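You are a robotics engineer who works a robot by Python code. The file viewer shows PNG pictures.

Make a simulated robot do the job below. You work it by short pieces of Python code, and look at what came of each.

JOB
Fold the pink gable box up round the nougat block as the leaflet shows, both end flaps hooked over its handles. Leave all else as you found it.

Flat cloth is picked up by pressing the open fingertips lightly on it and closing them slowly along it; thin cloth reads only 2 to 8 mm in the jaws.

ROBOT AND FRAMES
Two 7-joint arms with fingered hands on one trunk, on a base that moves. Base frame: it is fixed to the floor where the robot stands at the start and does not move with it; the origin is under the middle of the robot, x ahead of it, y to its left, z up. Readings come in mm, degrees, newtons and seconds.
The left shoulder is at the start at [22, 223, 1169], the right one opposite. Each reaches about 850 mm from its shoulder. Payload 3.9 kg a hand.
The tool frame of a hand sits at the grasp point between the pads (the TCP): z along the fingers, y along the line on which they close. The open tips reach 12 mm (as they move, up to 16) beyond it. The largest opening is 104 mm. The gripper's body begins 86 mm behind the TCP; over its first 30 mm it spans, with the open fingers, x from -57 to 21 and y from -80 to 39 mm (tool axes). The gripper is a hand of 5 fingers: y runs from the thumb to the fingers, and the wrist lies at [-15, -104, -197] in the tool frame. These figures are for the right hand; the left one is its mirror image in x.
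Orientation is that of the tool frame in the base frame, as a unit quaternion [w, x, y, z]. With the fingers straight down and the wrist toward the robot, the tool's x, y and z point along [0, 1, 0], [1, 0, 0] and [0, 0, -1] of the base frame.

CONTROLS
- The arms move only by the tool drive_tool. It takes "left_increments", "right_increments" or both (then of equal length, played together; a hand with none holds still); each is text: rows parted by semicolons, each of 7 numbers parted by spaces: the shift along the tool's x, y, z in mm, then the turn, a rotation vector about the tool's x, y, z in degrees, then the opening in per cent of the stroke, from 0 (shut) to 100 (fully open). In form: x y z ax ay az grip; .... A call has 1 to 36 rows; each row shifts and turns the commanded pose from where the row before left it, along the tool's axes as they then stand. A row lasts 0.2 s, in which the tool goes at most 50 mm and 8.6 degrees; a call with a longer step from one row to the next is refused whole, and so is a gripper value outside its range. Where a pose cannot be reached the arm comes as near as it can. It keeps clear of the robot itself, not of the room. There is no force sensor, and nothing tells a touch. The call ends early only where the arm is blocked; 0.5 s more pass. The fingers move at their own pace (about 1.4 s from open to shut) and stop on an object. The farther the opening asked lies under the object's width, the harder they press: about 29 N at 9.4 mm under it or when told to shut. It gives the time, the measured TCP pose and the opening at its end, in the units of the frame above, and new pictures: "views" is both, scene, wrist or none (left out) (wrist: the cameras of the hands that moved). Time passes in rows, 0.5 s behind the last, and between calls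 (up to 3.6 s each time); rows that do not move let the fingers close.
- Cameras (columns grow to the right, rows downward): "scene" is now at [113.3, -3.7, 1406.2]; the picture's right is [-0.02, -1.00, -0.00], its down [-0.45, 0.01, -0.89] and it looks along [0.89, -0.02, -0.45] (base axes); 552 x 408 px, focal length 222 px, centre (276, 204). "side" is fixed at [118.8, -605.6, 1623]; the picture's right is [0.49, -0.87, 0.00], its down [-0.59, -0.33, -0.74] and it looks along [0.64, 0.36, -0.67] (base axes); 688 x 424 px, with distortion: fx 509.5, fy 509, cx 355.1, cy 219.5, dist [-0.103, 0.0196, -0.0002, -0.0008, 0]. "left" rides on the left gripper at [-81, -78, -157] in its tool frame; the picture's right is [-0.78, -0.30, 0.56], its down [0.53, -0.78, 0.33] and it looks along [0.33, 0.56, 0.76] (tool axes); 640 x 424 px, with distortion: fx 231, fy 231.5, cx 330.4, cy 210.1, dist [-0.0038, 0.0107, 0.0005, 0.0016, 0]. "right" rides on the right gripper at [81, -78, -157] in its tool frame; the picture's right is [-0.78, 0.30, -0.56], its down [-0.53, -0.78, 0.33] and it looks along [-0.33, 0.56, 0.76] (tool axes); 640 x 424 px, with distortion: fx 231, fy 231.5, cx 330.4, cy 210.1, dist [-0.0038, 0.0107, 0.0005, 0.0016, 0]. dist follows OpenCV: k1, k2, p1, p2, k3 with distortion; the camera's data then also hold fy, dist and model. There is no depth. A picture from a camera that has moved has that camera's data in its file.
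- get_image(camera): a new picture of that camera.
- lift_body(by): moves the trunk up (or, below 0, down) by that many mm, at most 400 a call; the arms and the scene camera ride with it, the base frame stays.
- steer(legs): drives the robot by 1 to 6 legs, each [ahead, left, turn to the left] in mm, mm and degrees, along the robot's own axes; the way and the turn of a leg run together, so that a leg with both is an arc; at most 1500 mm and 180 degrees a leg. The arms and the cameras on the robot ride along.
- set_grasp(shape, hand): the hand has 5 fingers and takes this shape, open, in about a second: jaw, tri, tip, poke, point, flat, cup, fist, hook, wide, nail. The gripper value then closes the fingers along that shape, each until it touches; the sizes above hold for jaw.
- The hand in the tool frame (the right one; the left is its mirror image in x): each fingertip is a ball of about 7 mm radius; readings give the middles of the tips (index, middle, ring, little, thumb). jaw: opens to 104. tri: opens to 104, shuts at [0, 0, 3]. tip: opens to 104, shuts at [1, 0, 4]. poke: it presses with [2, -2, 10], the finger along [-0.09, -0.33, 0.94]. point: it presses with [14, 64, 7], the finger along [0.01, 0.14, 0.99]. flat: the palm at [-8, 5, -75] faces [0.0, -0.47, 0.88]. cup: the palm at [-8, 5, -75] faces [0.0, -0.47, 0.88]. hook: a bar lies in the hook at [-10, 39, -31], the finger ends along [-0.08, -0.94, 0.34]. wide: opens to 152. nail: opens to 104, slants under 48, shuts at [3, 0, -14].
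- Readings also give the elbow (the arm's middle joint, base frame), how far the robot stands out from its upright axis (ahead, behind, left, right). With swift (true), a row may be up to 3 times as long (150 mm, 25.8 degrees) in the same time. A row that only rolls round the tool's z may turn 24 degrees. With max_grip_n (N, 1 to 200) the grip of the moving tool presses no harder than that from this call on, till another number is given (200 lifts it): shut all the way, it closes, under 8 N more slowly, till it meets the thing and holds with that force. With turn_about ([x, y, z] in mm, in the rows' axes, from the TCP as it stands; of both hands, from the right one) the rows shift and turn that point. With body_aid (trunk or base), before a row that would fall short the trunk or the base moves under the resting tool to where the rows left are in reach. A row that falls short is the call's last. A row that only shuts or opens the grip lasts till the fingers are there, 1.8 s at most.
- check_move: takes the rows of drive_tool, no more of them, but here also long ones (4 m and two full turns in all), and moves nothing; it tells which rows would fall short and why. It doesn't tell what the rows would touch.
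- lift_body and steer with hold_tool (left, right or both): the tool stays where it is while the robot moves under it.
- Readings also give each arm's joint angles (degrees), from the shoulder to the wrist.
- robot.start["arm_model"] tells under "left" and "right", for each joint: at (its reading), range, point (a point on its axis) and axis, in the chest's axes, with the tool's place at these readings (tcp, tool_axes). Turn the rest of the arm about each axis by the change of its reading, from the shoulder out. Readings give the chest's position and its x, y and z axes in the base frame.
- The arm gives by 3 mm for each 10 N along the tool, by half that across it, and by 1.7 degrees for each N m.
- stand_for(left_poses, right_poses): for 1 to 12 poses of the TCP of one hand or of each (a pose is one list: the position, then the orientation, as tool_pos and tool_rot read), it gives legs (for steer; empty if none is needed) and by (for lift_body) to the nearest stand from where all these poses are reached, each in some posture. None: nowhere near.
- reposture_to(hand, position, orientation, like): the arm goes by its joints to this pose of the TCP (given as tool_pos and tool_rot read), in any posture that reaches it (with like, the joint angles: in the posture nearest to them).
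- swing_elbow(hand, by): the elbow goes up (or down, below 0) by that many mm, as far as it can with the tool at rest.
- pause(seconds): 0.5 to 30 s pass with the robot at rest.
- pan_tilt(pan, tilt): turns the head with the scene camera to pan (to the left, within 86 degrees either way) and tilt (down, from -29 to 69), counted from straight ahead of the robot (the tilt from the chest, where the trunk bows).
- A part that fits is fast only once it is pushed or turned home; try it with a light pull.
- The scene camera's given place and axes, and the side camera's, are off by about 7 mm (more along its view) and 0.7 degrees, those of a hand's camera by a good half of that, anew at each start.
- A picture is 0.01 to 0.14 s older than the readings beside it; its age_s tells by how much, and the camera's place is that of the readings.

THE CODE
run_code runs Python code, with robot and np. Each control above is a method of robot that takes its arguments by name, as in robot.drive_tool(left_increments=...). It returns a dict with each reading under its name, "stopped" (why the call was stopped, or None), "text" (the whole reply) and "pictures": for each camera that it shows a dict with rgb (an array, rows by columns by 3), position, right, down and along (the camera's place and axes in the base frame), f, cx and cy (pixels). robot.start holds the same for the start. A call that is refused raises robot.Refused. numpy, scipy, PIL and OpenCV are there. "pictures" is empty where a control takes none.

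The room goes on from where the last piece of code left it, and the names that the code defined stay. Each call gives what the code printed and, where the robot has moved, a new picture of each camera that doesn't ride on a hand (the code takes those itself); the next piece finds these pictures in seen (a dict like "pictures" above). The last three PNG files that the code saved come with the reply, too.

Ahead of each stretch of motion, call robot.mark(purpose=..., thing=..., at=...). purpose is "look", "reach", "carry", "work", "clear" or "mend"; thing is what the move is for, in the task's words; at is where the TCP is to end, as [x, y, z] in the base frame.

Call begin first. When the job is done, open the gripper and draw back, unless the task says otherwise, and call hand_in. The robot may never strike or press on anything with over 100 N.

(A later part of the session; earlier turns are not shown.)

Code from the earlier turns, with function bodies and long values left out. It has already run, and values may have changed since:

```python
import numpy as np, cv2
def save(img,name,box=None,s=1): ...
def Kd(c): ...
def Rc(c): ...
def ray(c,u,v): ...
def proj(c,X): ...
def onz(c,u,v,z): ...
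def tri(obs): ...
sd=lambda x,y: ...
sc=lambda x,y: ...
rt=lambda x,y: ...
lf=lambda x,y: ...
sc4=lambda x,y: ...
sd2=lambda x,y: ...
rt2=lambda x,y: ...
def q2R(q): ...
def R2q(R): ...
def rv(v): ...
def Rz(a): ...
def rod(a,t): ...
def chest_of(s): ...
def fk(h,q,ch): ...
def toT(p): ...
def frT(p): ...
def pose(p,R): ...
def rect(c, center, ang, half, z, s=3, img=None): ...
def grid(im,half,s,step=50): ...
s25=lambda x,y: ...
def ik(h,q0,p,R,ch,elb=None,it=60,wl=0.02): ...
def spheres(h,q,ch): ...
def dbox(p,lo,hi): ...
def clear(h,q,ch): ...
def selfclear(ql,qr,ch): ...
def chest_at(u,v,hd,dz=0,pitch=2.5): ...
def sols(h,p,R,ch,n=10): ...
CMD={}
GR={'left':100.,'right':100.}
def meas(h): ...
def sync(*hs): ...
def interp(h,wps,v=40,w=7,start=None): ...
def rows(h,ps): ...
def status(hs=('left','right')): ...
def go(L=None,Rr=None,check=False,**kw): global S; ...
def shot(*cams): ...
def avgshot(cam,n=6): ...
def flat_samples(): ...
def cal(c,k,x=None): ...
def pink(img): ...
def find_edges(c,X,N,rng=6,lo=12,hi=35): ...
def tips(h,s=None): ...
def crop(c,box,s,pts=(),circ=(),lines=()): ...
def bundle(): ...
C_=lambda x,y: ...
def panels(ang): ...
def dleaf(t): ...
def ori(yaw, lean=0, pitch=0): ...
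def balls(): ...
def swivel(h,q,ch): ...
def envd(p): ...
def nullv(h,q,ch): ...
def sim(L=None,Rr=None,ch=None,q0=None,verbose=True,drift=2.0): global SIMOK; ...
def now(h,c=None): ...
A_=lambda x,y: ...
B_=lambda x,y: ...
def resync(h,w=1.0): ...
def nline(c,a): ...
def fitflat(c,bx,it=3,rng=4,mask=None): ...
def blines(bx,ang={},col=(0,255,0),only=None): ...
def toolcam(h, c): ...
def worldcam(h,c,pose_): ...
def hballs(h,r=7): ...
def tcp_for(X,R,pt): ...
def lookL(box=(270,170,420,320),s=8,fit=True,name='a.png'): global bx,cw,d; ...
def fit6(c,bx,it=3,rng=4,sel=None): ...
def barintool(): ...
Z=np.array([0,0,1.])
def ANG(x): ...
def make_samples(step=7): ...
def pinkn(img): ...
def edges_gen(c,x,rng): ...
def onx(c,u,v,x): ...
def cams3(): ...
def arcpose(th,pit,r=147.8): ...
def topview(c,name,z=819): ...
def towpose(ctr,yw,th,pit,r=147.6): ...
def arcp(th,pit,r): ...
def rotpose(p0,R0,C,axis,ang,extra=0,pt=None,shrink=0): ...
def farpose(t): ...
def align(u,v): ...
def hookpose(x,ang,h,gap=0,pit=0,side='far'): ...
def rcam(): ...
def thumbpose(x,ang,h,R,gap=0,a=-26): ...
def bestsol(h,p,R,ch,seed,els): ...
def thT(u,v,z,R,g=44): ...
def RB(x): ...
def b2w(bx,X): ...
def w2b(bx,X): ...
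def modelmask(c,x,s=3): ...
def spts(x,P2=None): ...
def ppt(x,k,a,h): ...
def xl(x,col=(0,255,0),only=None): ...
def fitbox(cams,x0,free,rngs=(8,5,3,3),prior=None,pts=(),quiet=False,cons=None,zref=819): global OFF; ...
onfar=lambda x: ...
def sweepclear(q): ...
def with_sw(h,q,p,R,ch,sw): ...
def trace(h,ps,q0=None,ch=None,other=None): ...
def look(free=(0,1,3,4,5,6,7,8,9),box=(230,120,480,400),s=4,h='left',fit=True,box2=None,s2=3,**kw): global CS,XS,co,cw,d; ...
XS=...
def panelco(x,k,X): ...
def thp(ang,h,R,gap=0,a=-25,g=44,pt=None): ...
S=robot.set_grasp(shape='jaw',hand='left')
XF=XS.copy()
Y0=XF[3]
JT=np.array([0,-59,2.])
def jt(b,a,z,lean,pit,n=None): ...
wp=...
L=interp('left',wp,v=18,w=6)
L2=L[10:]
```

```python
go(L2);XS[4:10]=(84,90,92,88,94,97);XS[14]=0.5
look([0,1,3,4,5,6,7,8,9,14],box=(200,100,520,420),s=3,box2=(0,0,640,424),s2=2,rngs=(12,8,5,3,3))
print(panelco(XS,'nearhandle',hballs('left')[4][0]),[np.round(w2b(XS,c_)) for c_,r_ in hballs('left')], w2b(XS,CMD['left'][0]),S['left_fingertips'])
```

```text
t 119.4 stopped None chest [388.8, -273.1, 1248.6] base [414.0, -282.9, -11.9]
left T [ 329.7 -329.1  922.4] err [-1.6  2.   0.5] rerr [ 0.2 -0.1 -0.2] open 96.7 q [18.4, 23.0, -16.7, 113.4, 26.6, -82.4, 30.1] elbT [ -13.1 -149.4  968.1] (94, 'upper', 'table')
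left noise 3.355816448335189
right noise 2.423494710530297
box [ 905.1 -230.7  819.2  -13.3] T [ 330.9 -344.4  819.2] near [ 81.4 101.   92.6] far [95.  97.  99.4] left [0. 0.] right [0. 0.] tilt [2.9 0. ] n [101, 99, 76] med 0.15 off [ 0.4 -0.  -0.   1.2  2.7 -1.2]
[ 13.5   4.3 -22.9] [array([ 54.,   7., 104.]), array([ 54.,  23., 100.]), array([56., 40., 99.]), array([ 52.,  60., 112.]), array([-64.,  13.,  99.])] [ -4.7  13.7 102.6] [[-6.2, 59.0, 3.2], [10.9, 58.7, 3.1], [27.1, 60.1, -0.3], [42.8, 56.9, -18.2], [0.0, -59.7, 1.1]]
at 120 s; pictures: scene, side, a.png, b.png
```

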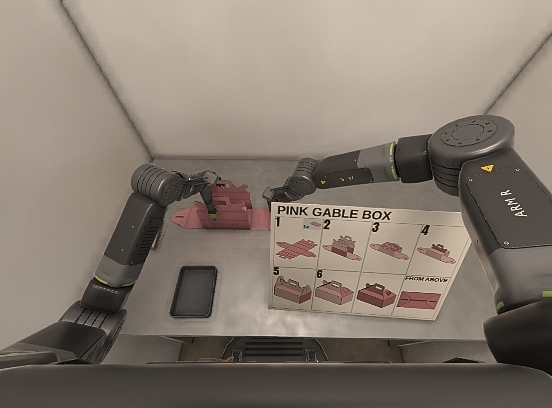

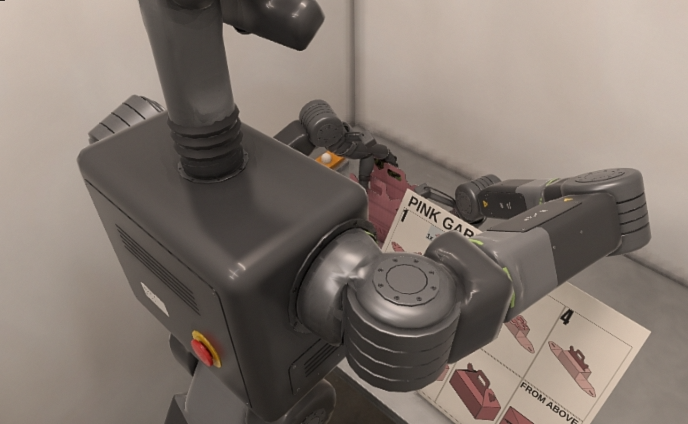

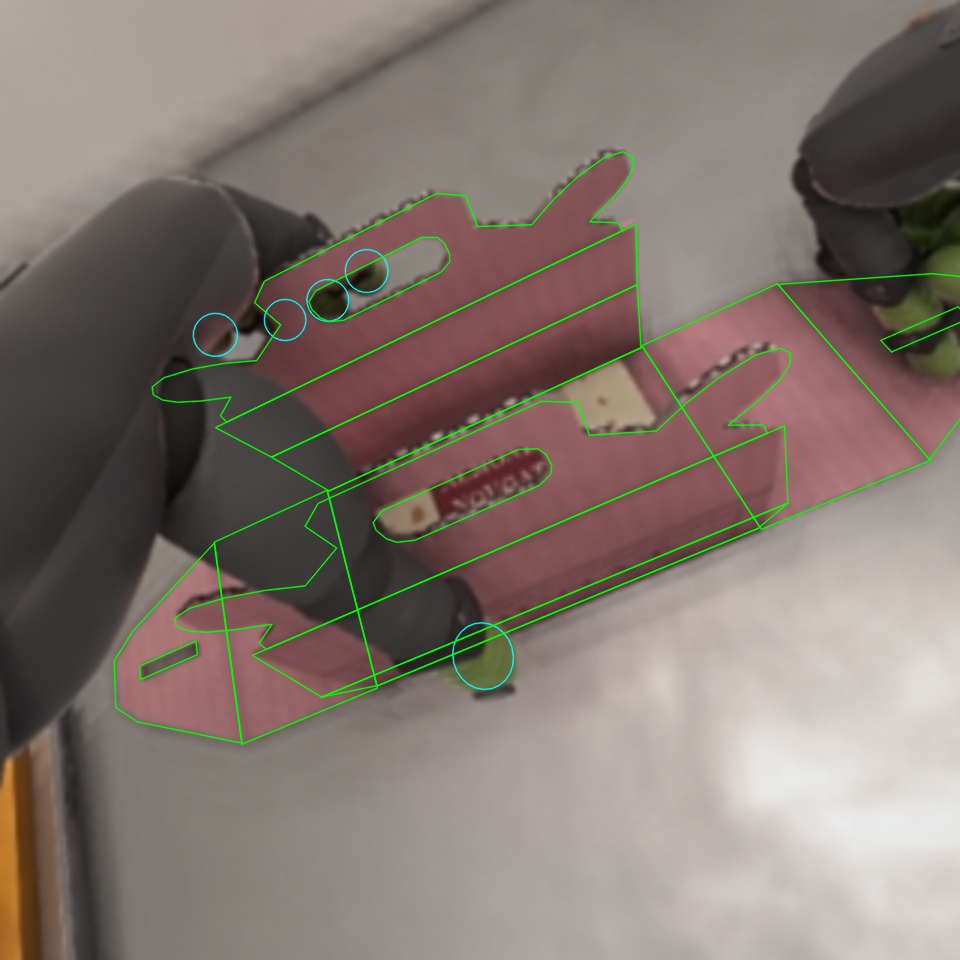

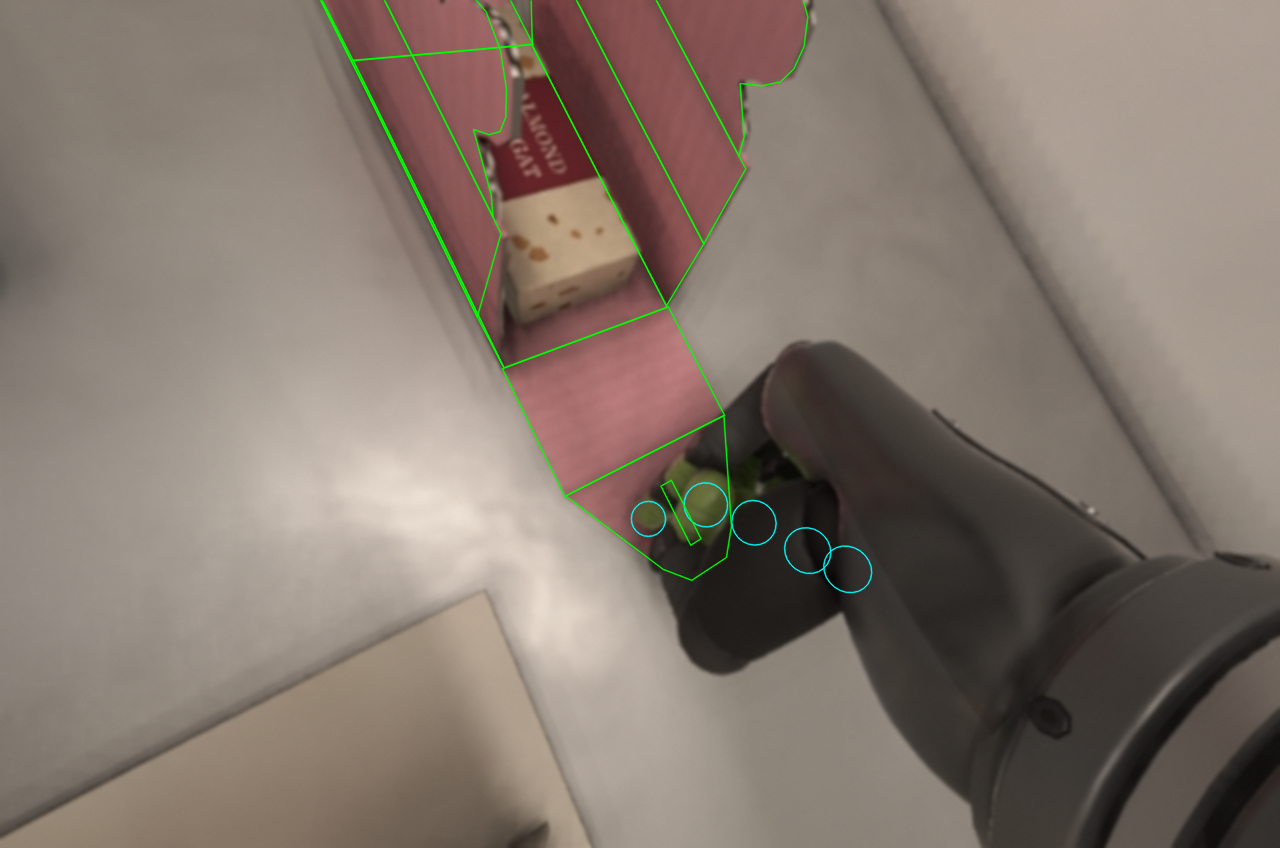

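```python
XS[14]=0;XF[:4]=XS[:4];XF[2]=819;print(w2b(XF,CMD['left'][0]))
robot.mark(purpose='work',thing='handles of the pink gable box, pinched together',at=CMD['left'][0].tolist())
p,R=CMD['left']
go([(p,R,0)],max_grip_n=30)
print(S['left_fingertips'])
XS[4:10]=(113,119,90,113,119,90)
look([0,1,3,4,5,6,7,8,9],box=(200,100,520,420),s=3,box2=(0,0,640,424),s2=2,rngs=(8,5,3,3))
print([np.round(w2b(XS,c_)) for c_,r_ in hballs('left')],w2b(XS,ppt(XS,'nearhandle',0,0)),w2b(XS,ppt(XS,'farhandle',0,0)))
```

```text
[  0.5  13.7 102.9]
t 120.2 stopped None chest [388.8, -273.2, 1248.6] base [414.0, -282.9, -11.9]
left T [ 330.  -329.4  922.5] err [-1.4  1.7  0.6] rerr [ 0.2 -0.1 -0.2] open 77.1 q [18.5, 23.0, -16.7, 113.3, 26.6, -82.4, 30.2] elbT [ -14.7 -147.6  965. ] (94, 'upper', 'table')
[[-5.4, 45.3, 3.8], [11.4, 48.4, 2.8], [27.1, 51.1, -0.1], [43.0, 51.4, -15.8], [0.1, -47.8, 3.5]]
left noise 1.8743872438094635
right noise 5.51714308670113
box [ 904.9 -231.5  819.2  -13.2] T [ 330.9 -345.2  819.2] near [108.4 109.5 106.9] far [102.3 149.3  82.7] left [0. 0.] right [0. 0.] tilt [0. 0.] n [66, 78, 47] med 0.27 off [ 0.9 -0.4  0.3  1.6  3.2 -4.3]
[array([ 46.,   8., 100.]), array([49., 25., 97.]), array([52., 41., 96.]), array([ 52.,  60., 107.]), array([-47.,  14.,  99.])] [-10.4   0.   89.5] [-5.   0.  73.8]
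at 120 s; pictures: scene, side, a.png, b.png
```

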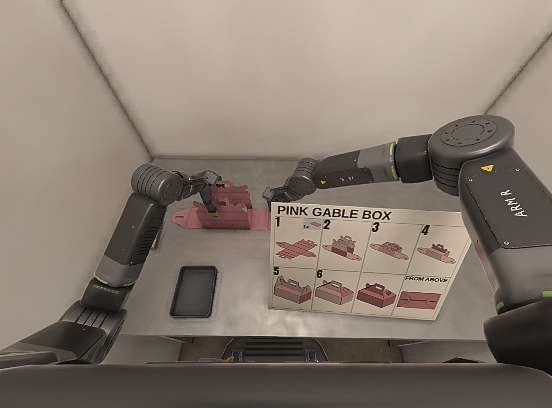

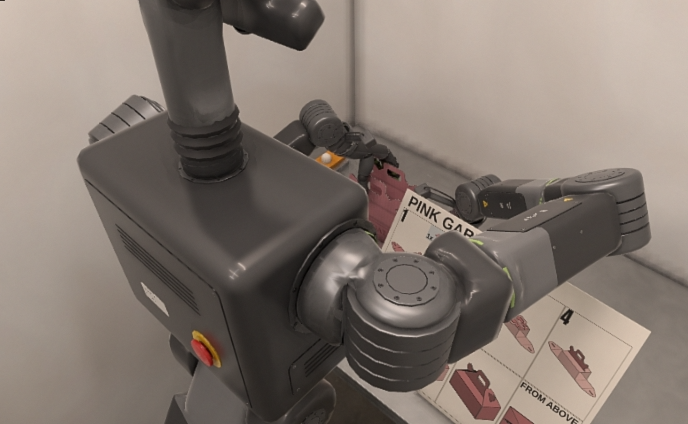

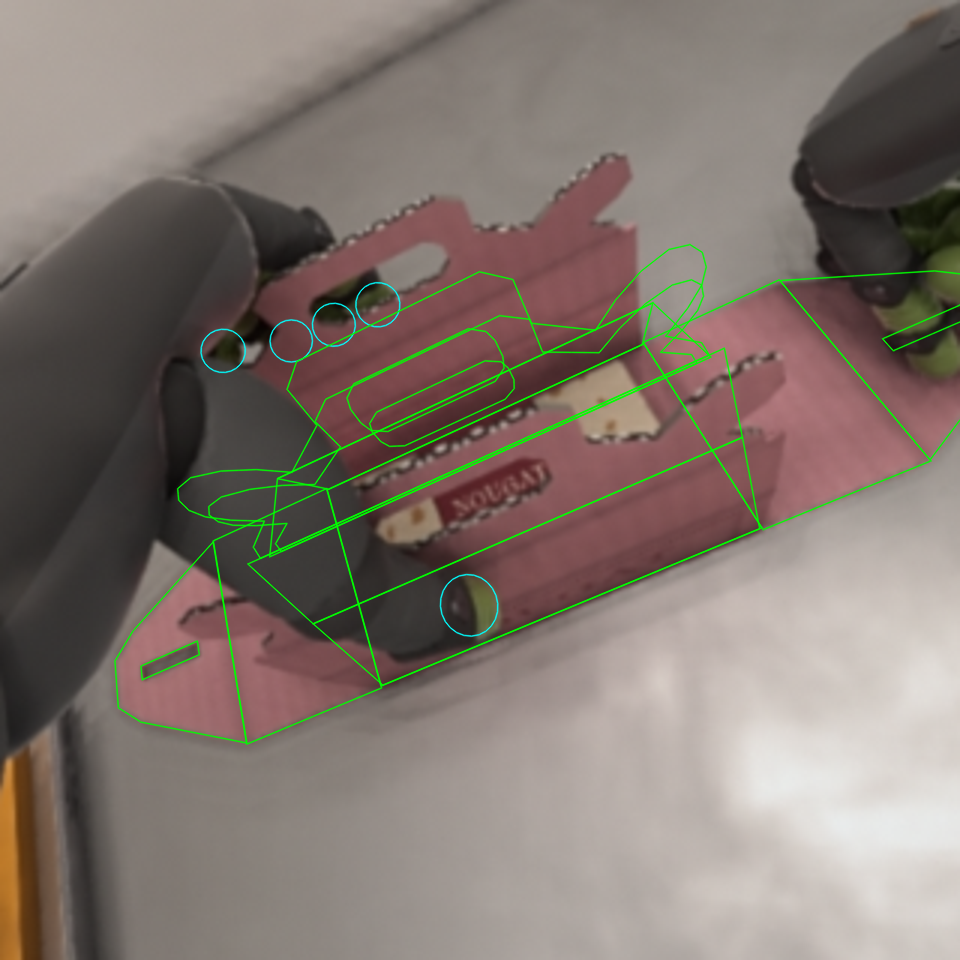

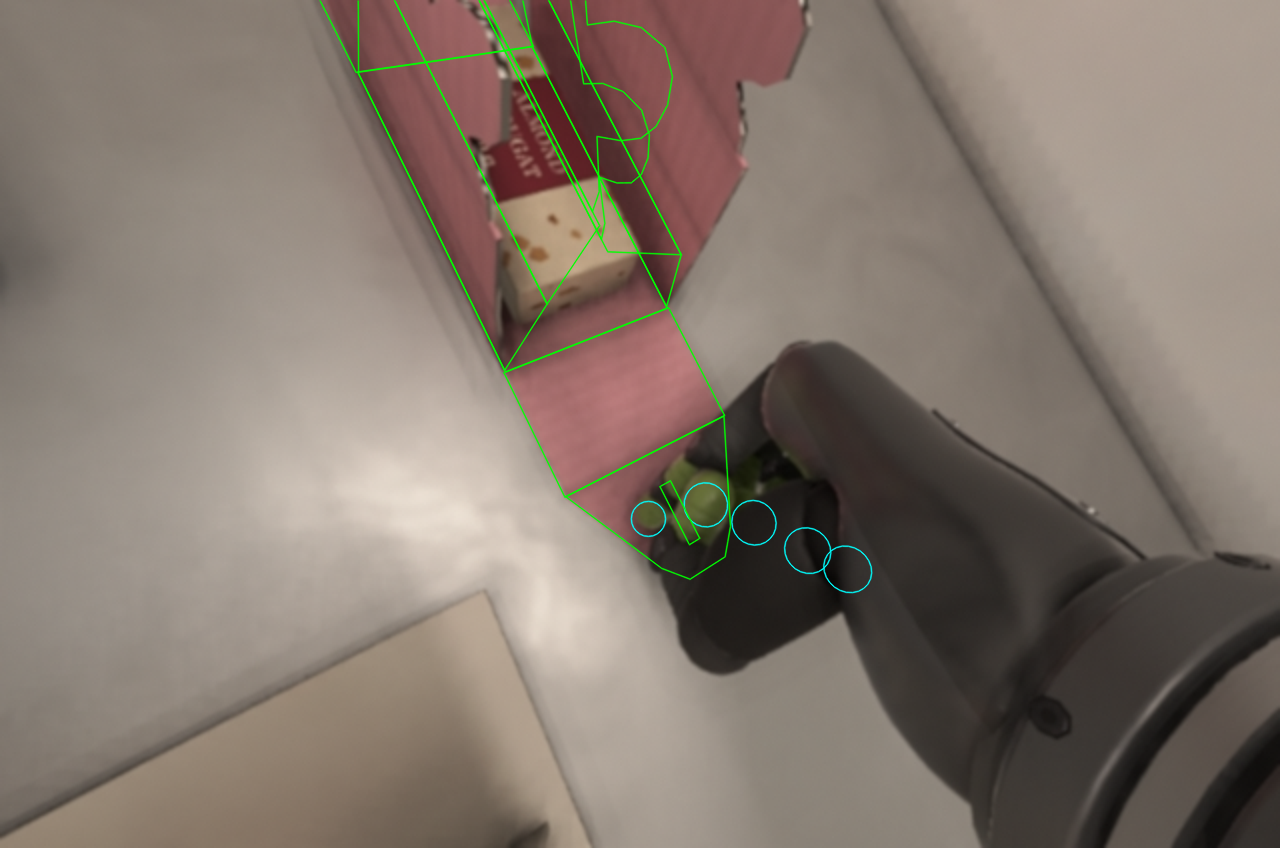

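```python
print(S['text'])
d=shot('left','right')
save(np.concatenate([d['left']['rgb'],d['right']['rgb']],0),'a.png',None,1.5)
```

```text
t: 120.2
left_tool_pos: [907.3, -215.8, 922.5]
left_tool_rot: [0.08, 0.779, 0.614, -0.101]
left_opening: 77.1
left_shape: jaw
left_fingertips: [[-5.4, 45.3, 3.8], [11.4, 48.4, 2.8], [27.1, 51.1, -0.1], [43.0, 51.4, -15.8], [0.1, -47.8, 3.5]]
left_joint angles: [18.5, 23.0, -16.7, 113.3, 26.6, -82.4, 30.2]
left_elbow: [607.9, 33.7, 965.0]
right_tool_pos: [854.6, -381.1, 833.3]
right_tool_rot: [-0.168, 0.546, 0.819, -0.063]
right_opening: 0.0
right_shape: poke
right_fingertips: [[1.6, 1.7, 4.5], [-8.3, -4.5, -48.0], [-25.3, -7.0, -55.7], [-37.4, -8.3, -61.5], [6.5, -4.4, -40.9]]
right_joint angles: [86.3, 16.8, -123.1, 82.0, -91.9, 32.5, -142.7]
right_elbow: [674.0, -644.0, 1216.0]
left joints allow a turn about the tool's z of: [210.0, -60.0]
trunk travel left (down, up): [-363.0, 28.0]
robot x, y, heading: [414.0, -282.9, -11.9]
stands out: [543.0, 325.0, 417.0, 380.0]
chest position: [388.8, -273.2, 1248.6]
chest axes: [[0.9781, -0.2079, -0.0044], [0.2079, 0.9782, -0.0003], [0.0043, -0.0006, 1.0]]
head pan, tilt: [-0.1, 53.9]
at 120 s; pictures: a.png
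```

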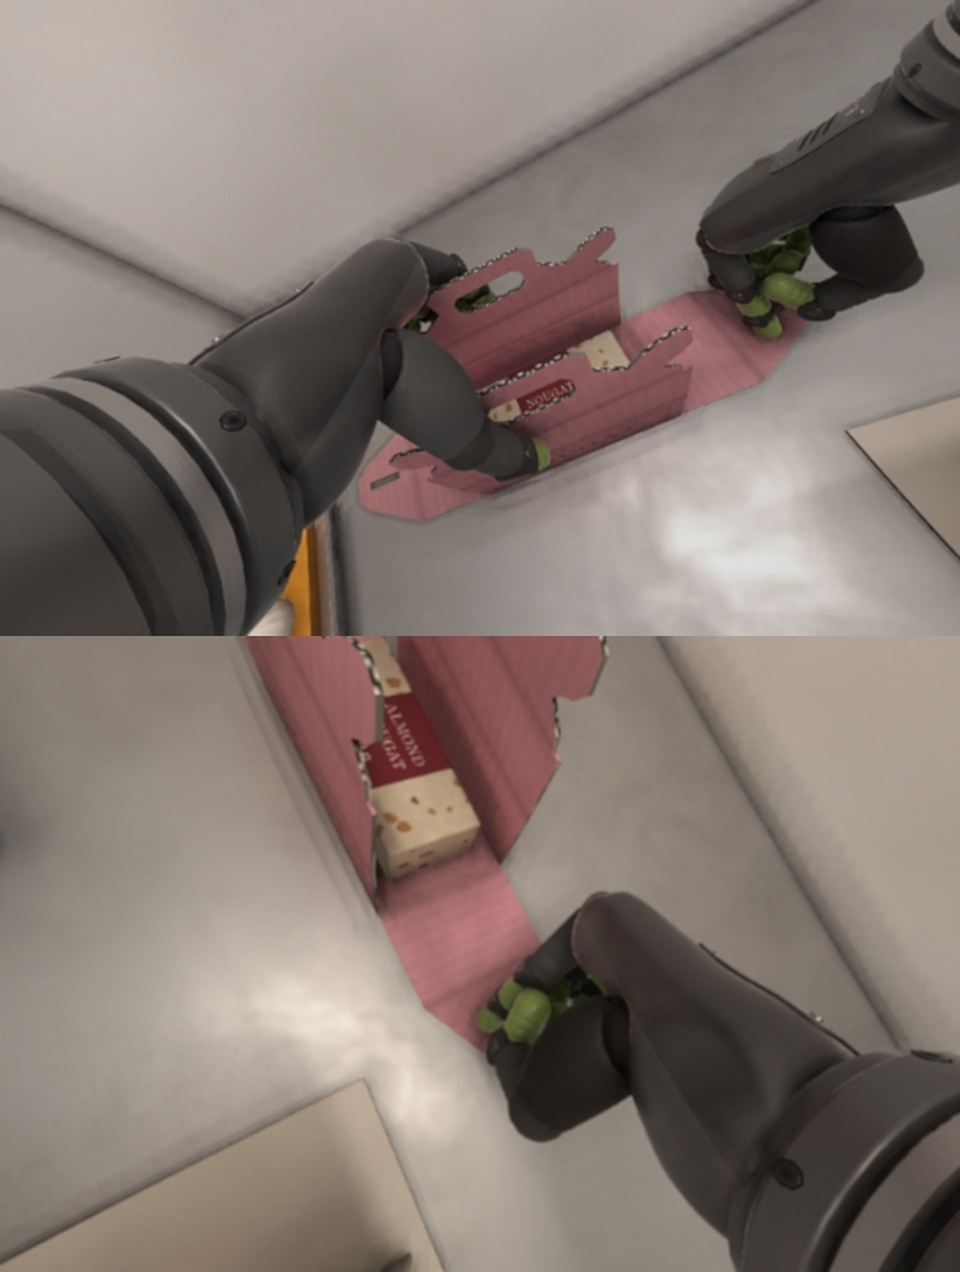

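```python
p,R=CMD['left']
go([(p,R,0)]*5)
print(S['left_fingertips'])
d=shot('left','right')
save(np.concatenate([d['left']['rgb'],d['right']['rgb']],0),'a.png',None,1.5)
```

```text
t 122.6 stopped None chest [389.5, -272.8, 1248.7] base [414.0, -282.9, -11.9]
left T [ 332.3 -329.4  923.4] err [0.8 1.2 1.5] rerr [ 0.5  0.1 -0. ] open 11.8 q [18.5, 23.0, -16.7, 113.4, 26.4, -82.6, 30.3] elbT [ -15.  -144.8  971.1] (94, 'upper', 'table')
[[-11.7, 9.2, 3.2], [10.9, 10.7, 1.6], [27.5, 11.7, 0.3], [42.4, 12.3, -11.8], [-3.6, -2.7, -1.7]]
at 123 s; pictures: scene, side, a.png
```

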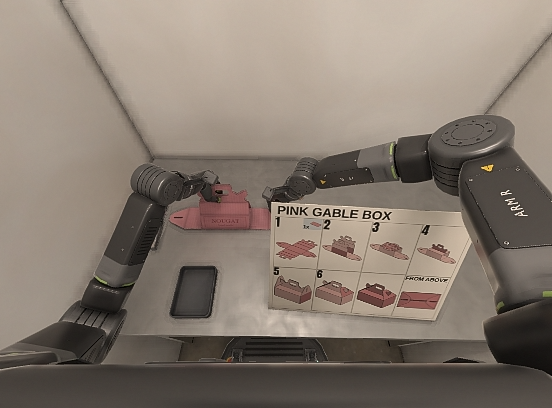

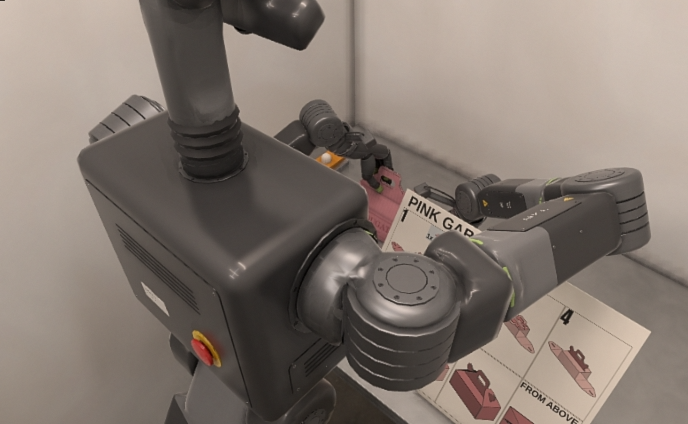

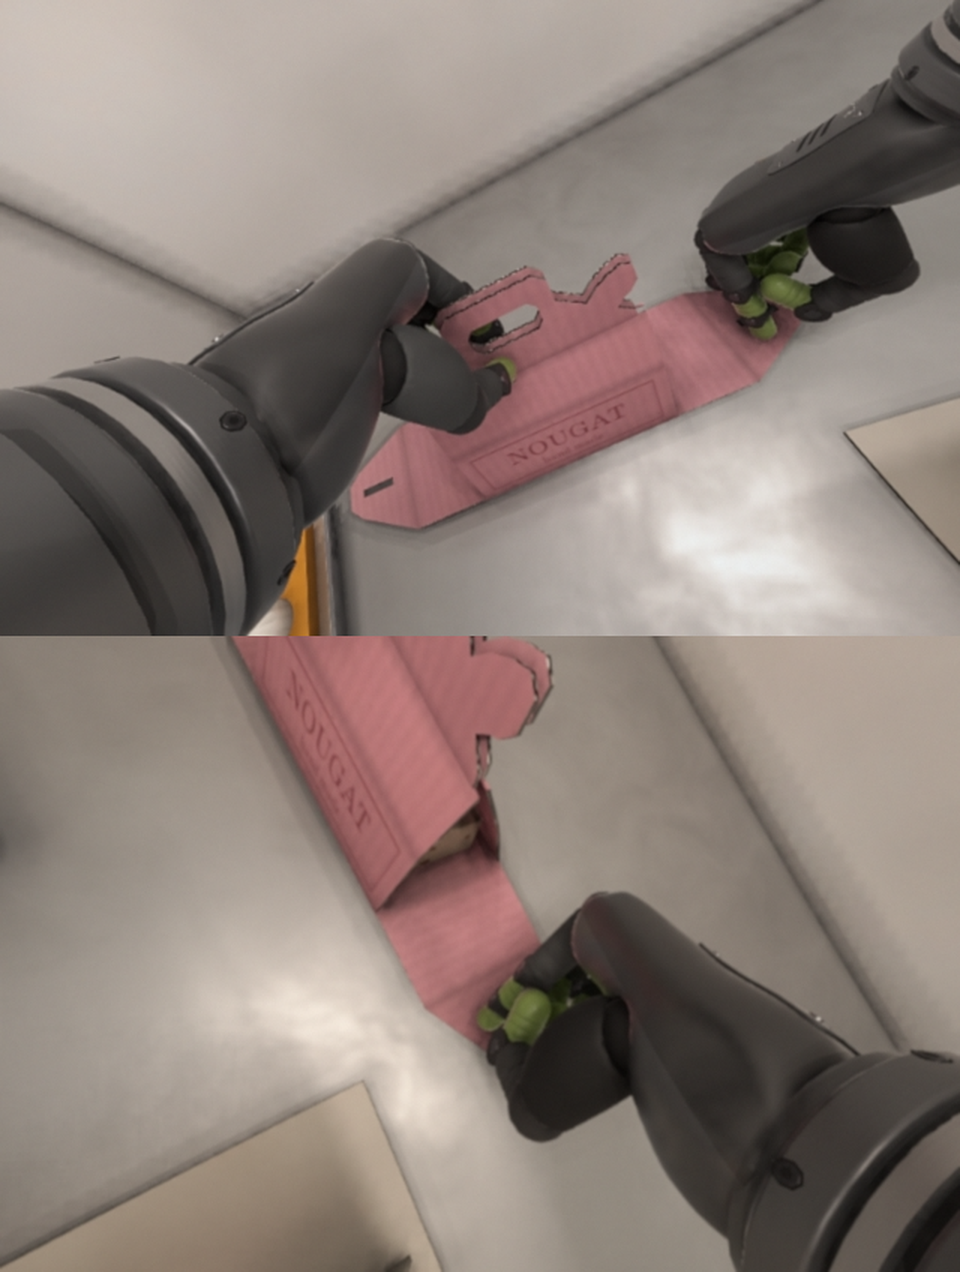

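```python
XS[4:10]=(115,120,90,110,116,90)
ALL=[0,1,2,3,4,5,6,7,8,9,14,15]
def tog(x):
    n0,f0,n1,f1=[w2b(x,ppt(x,k,0,h)) for h in (0,60) for k in ('nearhandle','farhandle')]
    return np.r_[(f0[0]-n0[0]-1.8)/1.0,(f1[0]-n1[0]-1.8)/.5]
low=lambda x:(min(b2w(x,[b,a,0])[2] for b in (-41,41) for a in (-75,75))-819)/.5
look(ALL,box=(200,100,560,380),s=4,box2=(120,0,440,320),s2=4,rngs=(8,5,3,3),cons=lambda x:np.r_[tog(x),low(x)])
def rep(h='left'):
    print('balls',[np.round(panelco(XS,'nearhandle',c_),1) for c_,r_ in hballs(h)])
    print('roots',[np.round(w2b(XS,ppt(XS,k,0,hh)),1)[[0,2]] for hh in (0,36) for k in ('nearhandle','farhandle')],'tcp',np.round(w2b(XS,CMD[h][0]),1))
rep()
```

```text
left noise 3.8600701811544447
right noise 1.1675724647985302
box [ 903.9 -227.6  821.   -12. ] T [ 329.1 -341.6  821. ] near [108.3 129.7 104.5] far [109.9 116.1  76.4] left [0. 0.] right [0. 0.] tilt [0.9 1.1] n [103, 122, 55] med 0.22 off [ 2.3  0.7 -1.8 -0.2  2.  -0.6]
balls [array([ 0.4, 20. ,  3.4]), array([22.5, 15.9,  6.6]), array([38.8, 13.1,  8.8]), array([56.5, 20.6,  7.7]), array([ 9.8, 19.2, -8.6])]
roots [array([ 1.7, 82.6]), array([ 4.8, 87.2]), array([ 10.7, 117.4]), array([ 13.3, 122.2])] tcp [  1.1  12.8 100.7]
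at 123 s; pictures: a.png, b.png
```

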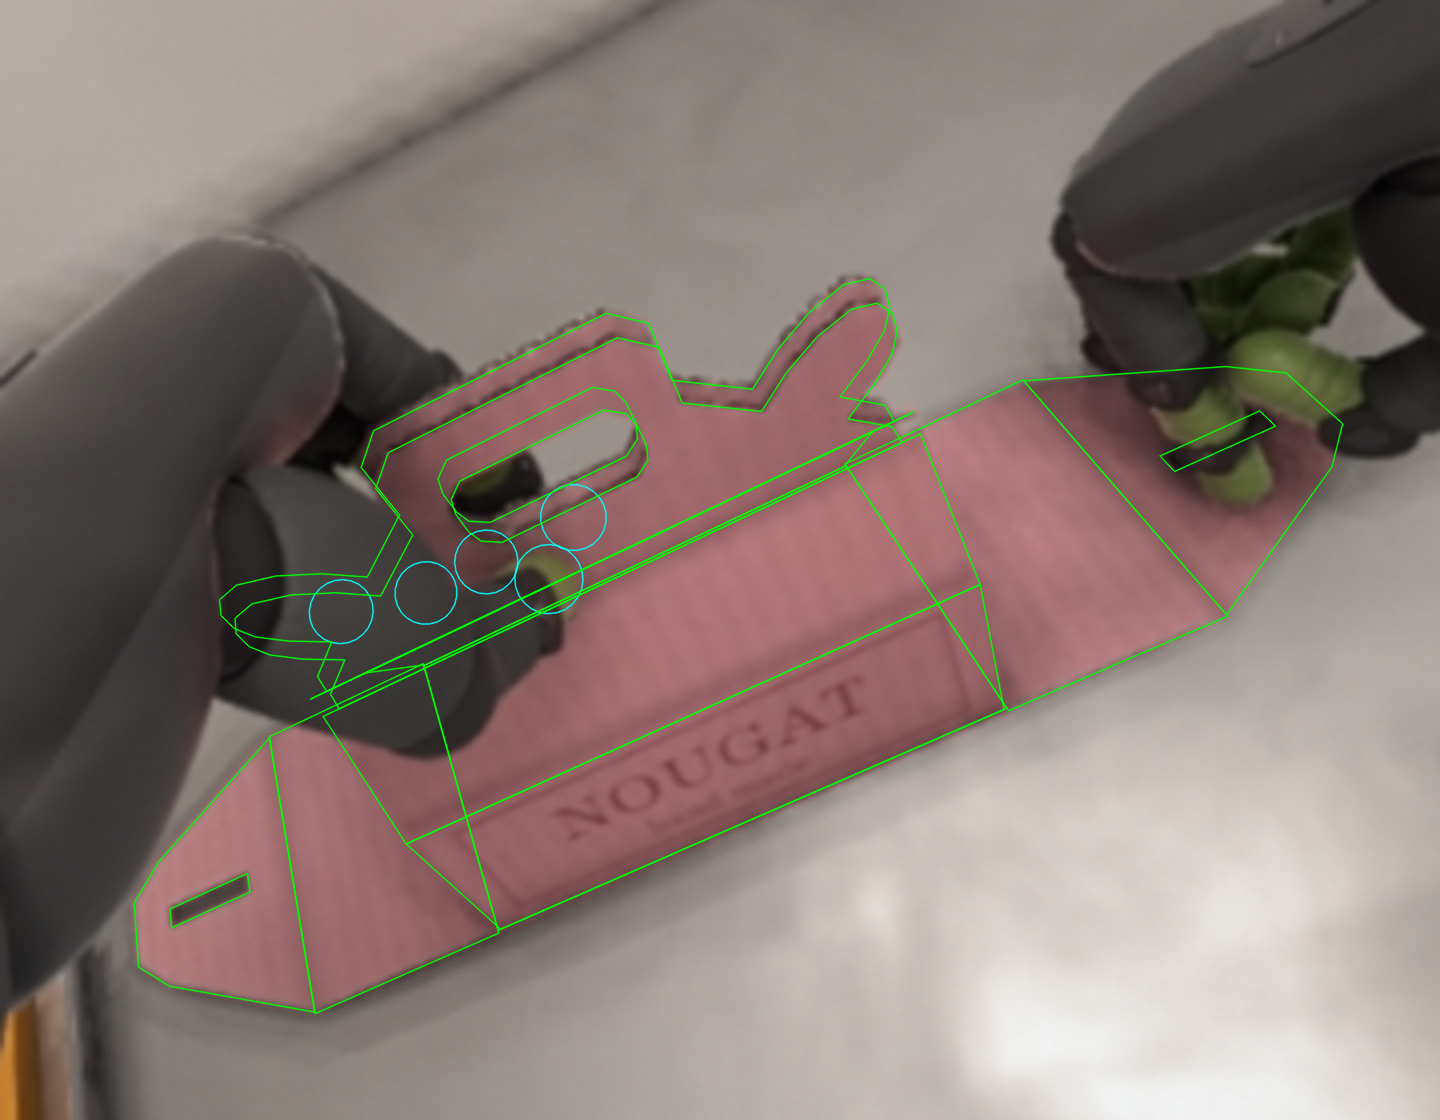

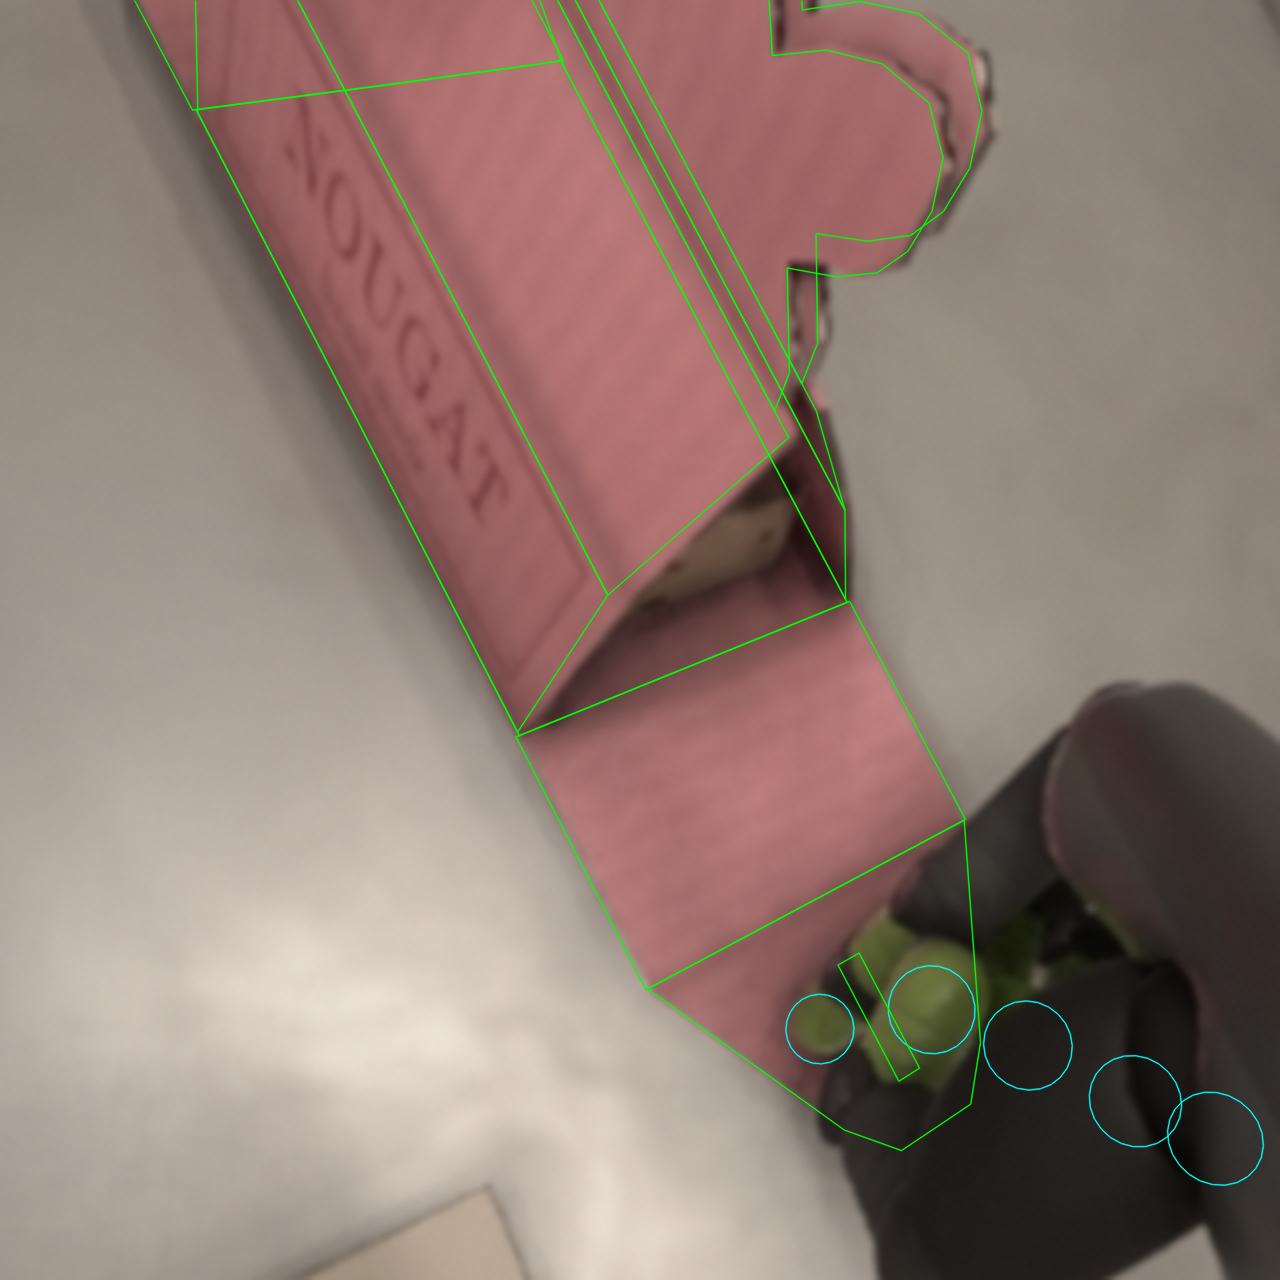

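```python
p,R=CMD['left'];bd=Rz(XF[3])@[1,0,0.];ad=Rz(XF[3])@[0,1.,0]
L=interp('left',[(p+bd*1.5-Z*14,ori(Y0,15,6),0,5)])
robot.mark(purpose='work',thing='roofs of the pink gable box, pressed in by the handles',at=(p-Z*33).tolist())
go(L);print(S['left_fingertips'])
XS[4:10]=(100,148,98,102,142,82);XS[2]=819;XS[14:]=0
look(ALL,box=(200,100,560,380),s=4,box2=(120,0,440,320),s2=4,rngs=(12,8,5,3,3),cons=lambda x:np.r_[tog(x),low(x)]);rep()
```

```text
t 124.4 stopped None chest [386.6, -272.3, 1248.1] base [414.0, -282.9, -11.9]
left T [ 330.7 -330.6  918.6] err [-2.5  0.8 10.7] rerr [-0.5 -0.3 -0.3] open 8.5 q [13.7, 23.0, -16.1, 115.7, 22.3, -74.8, 30.7] elbT [ -36.6 -146.   958.9] (89, 'upper', 'table')
[[-1.7, 8.2, 2.9], [9.7, 7.9, 2.5], [27.4, 8.0, 0.4], [44.5, 9.9, -12.3], [-0.8, -3.9, -0.4]]
left noise 4.473569310223534
right noise 1.737853383497002
box [ 903.7 -227.7  809.7  -11.6] T [ 329.  -341.8  809.7] near [116.2 117.3 103.4] far [109.7 134.2  68.6] left [0. 0.] right [0. 0.] tilt [2.4 0.1] n [98, 102, 56] med 0.23 off [ 2.9  2.   4.4 -0.3  3.8  8.5]
balls [array([ 8.8, 13.9,  4.2]), array([19.9, 11.4,  4.9]), array([37.5,  9. ,  6. ]), array([57.3, 17. ,  5. ]), array([10.6, 12.2, -8.2])]
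roots [array([ 1.4, 84.5]), array([-5.3, 80. ]), array([  9.7, 119.6]), array([  7.8, 113.6])] tcp [ 0.2 11.2 98.3]
at 124 s; pictures: scene, side, a.png, b.png
```

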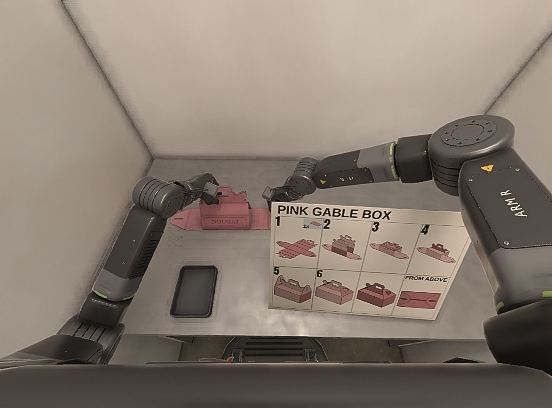

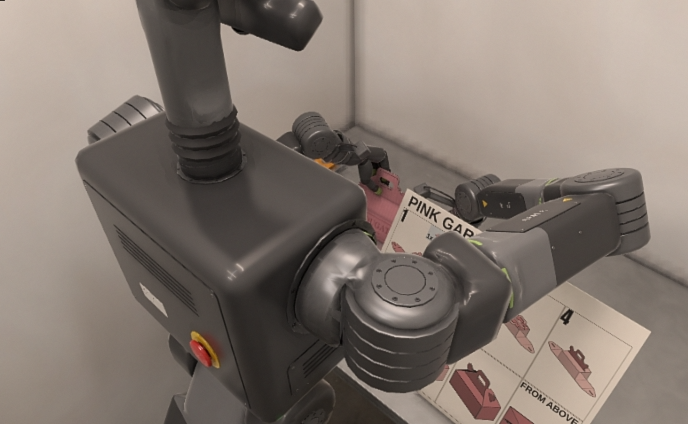

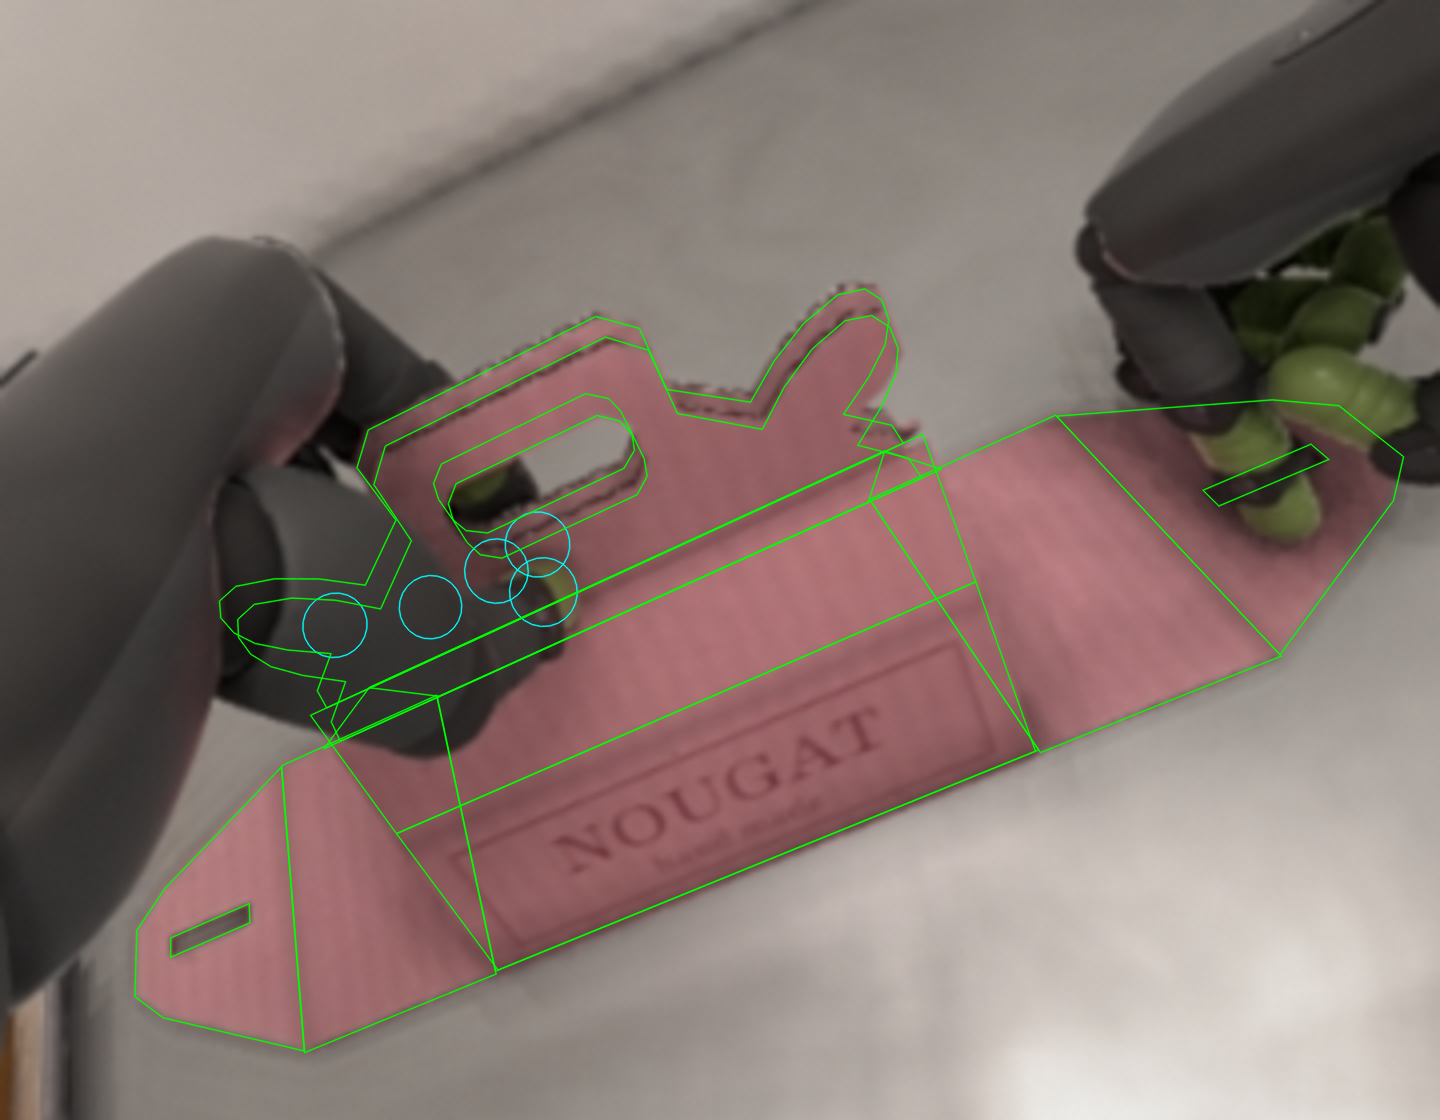

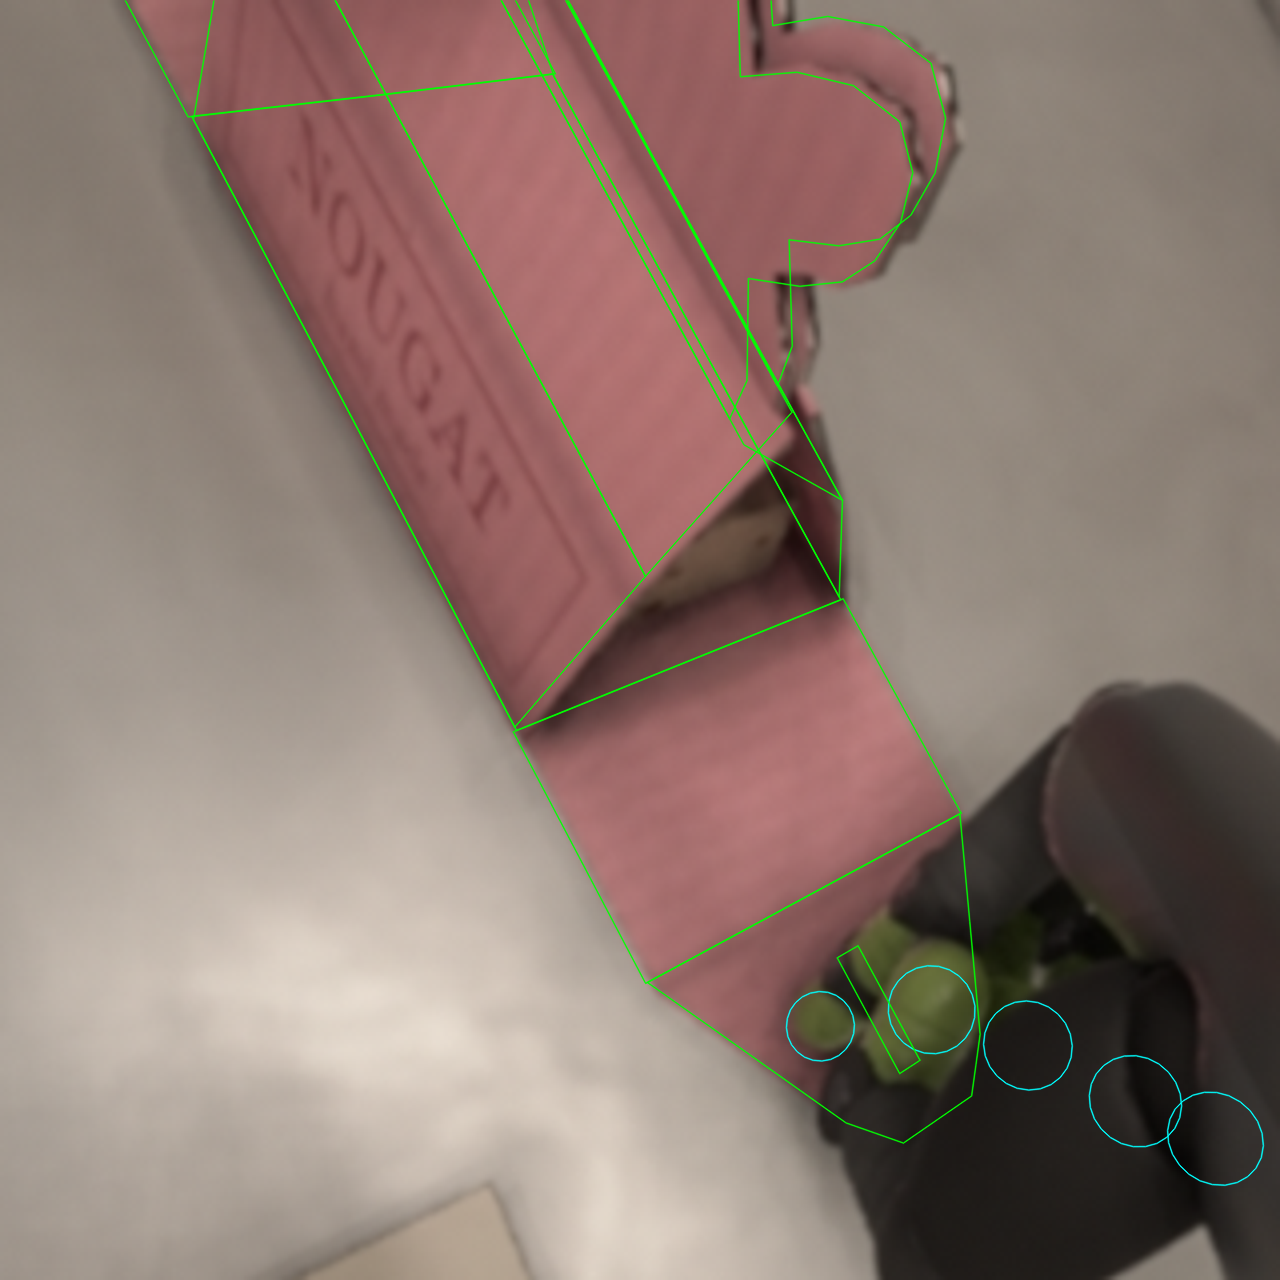

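```python
save(crop(co,(230,70,350,200),9),'b.png')
cm=worldcam('left',d['left'],meas('left'))
save(crop(cm,(380,160,480,300),9),'a.png')
```

```text
at 124 s; pictures: b.png, a.png
```

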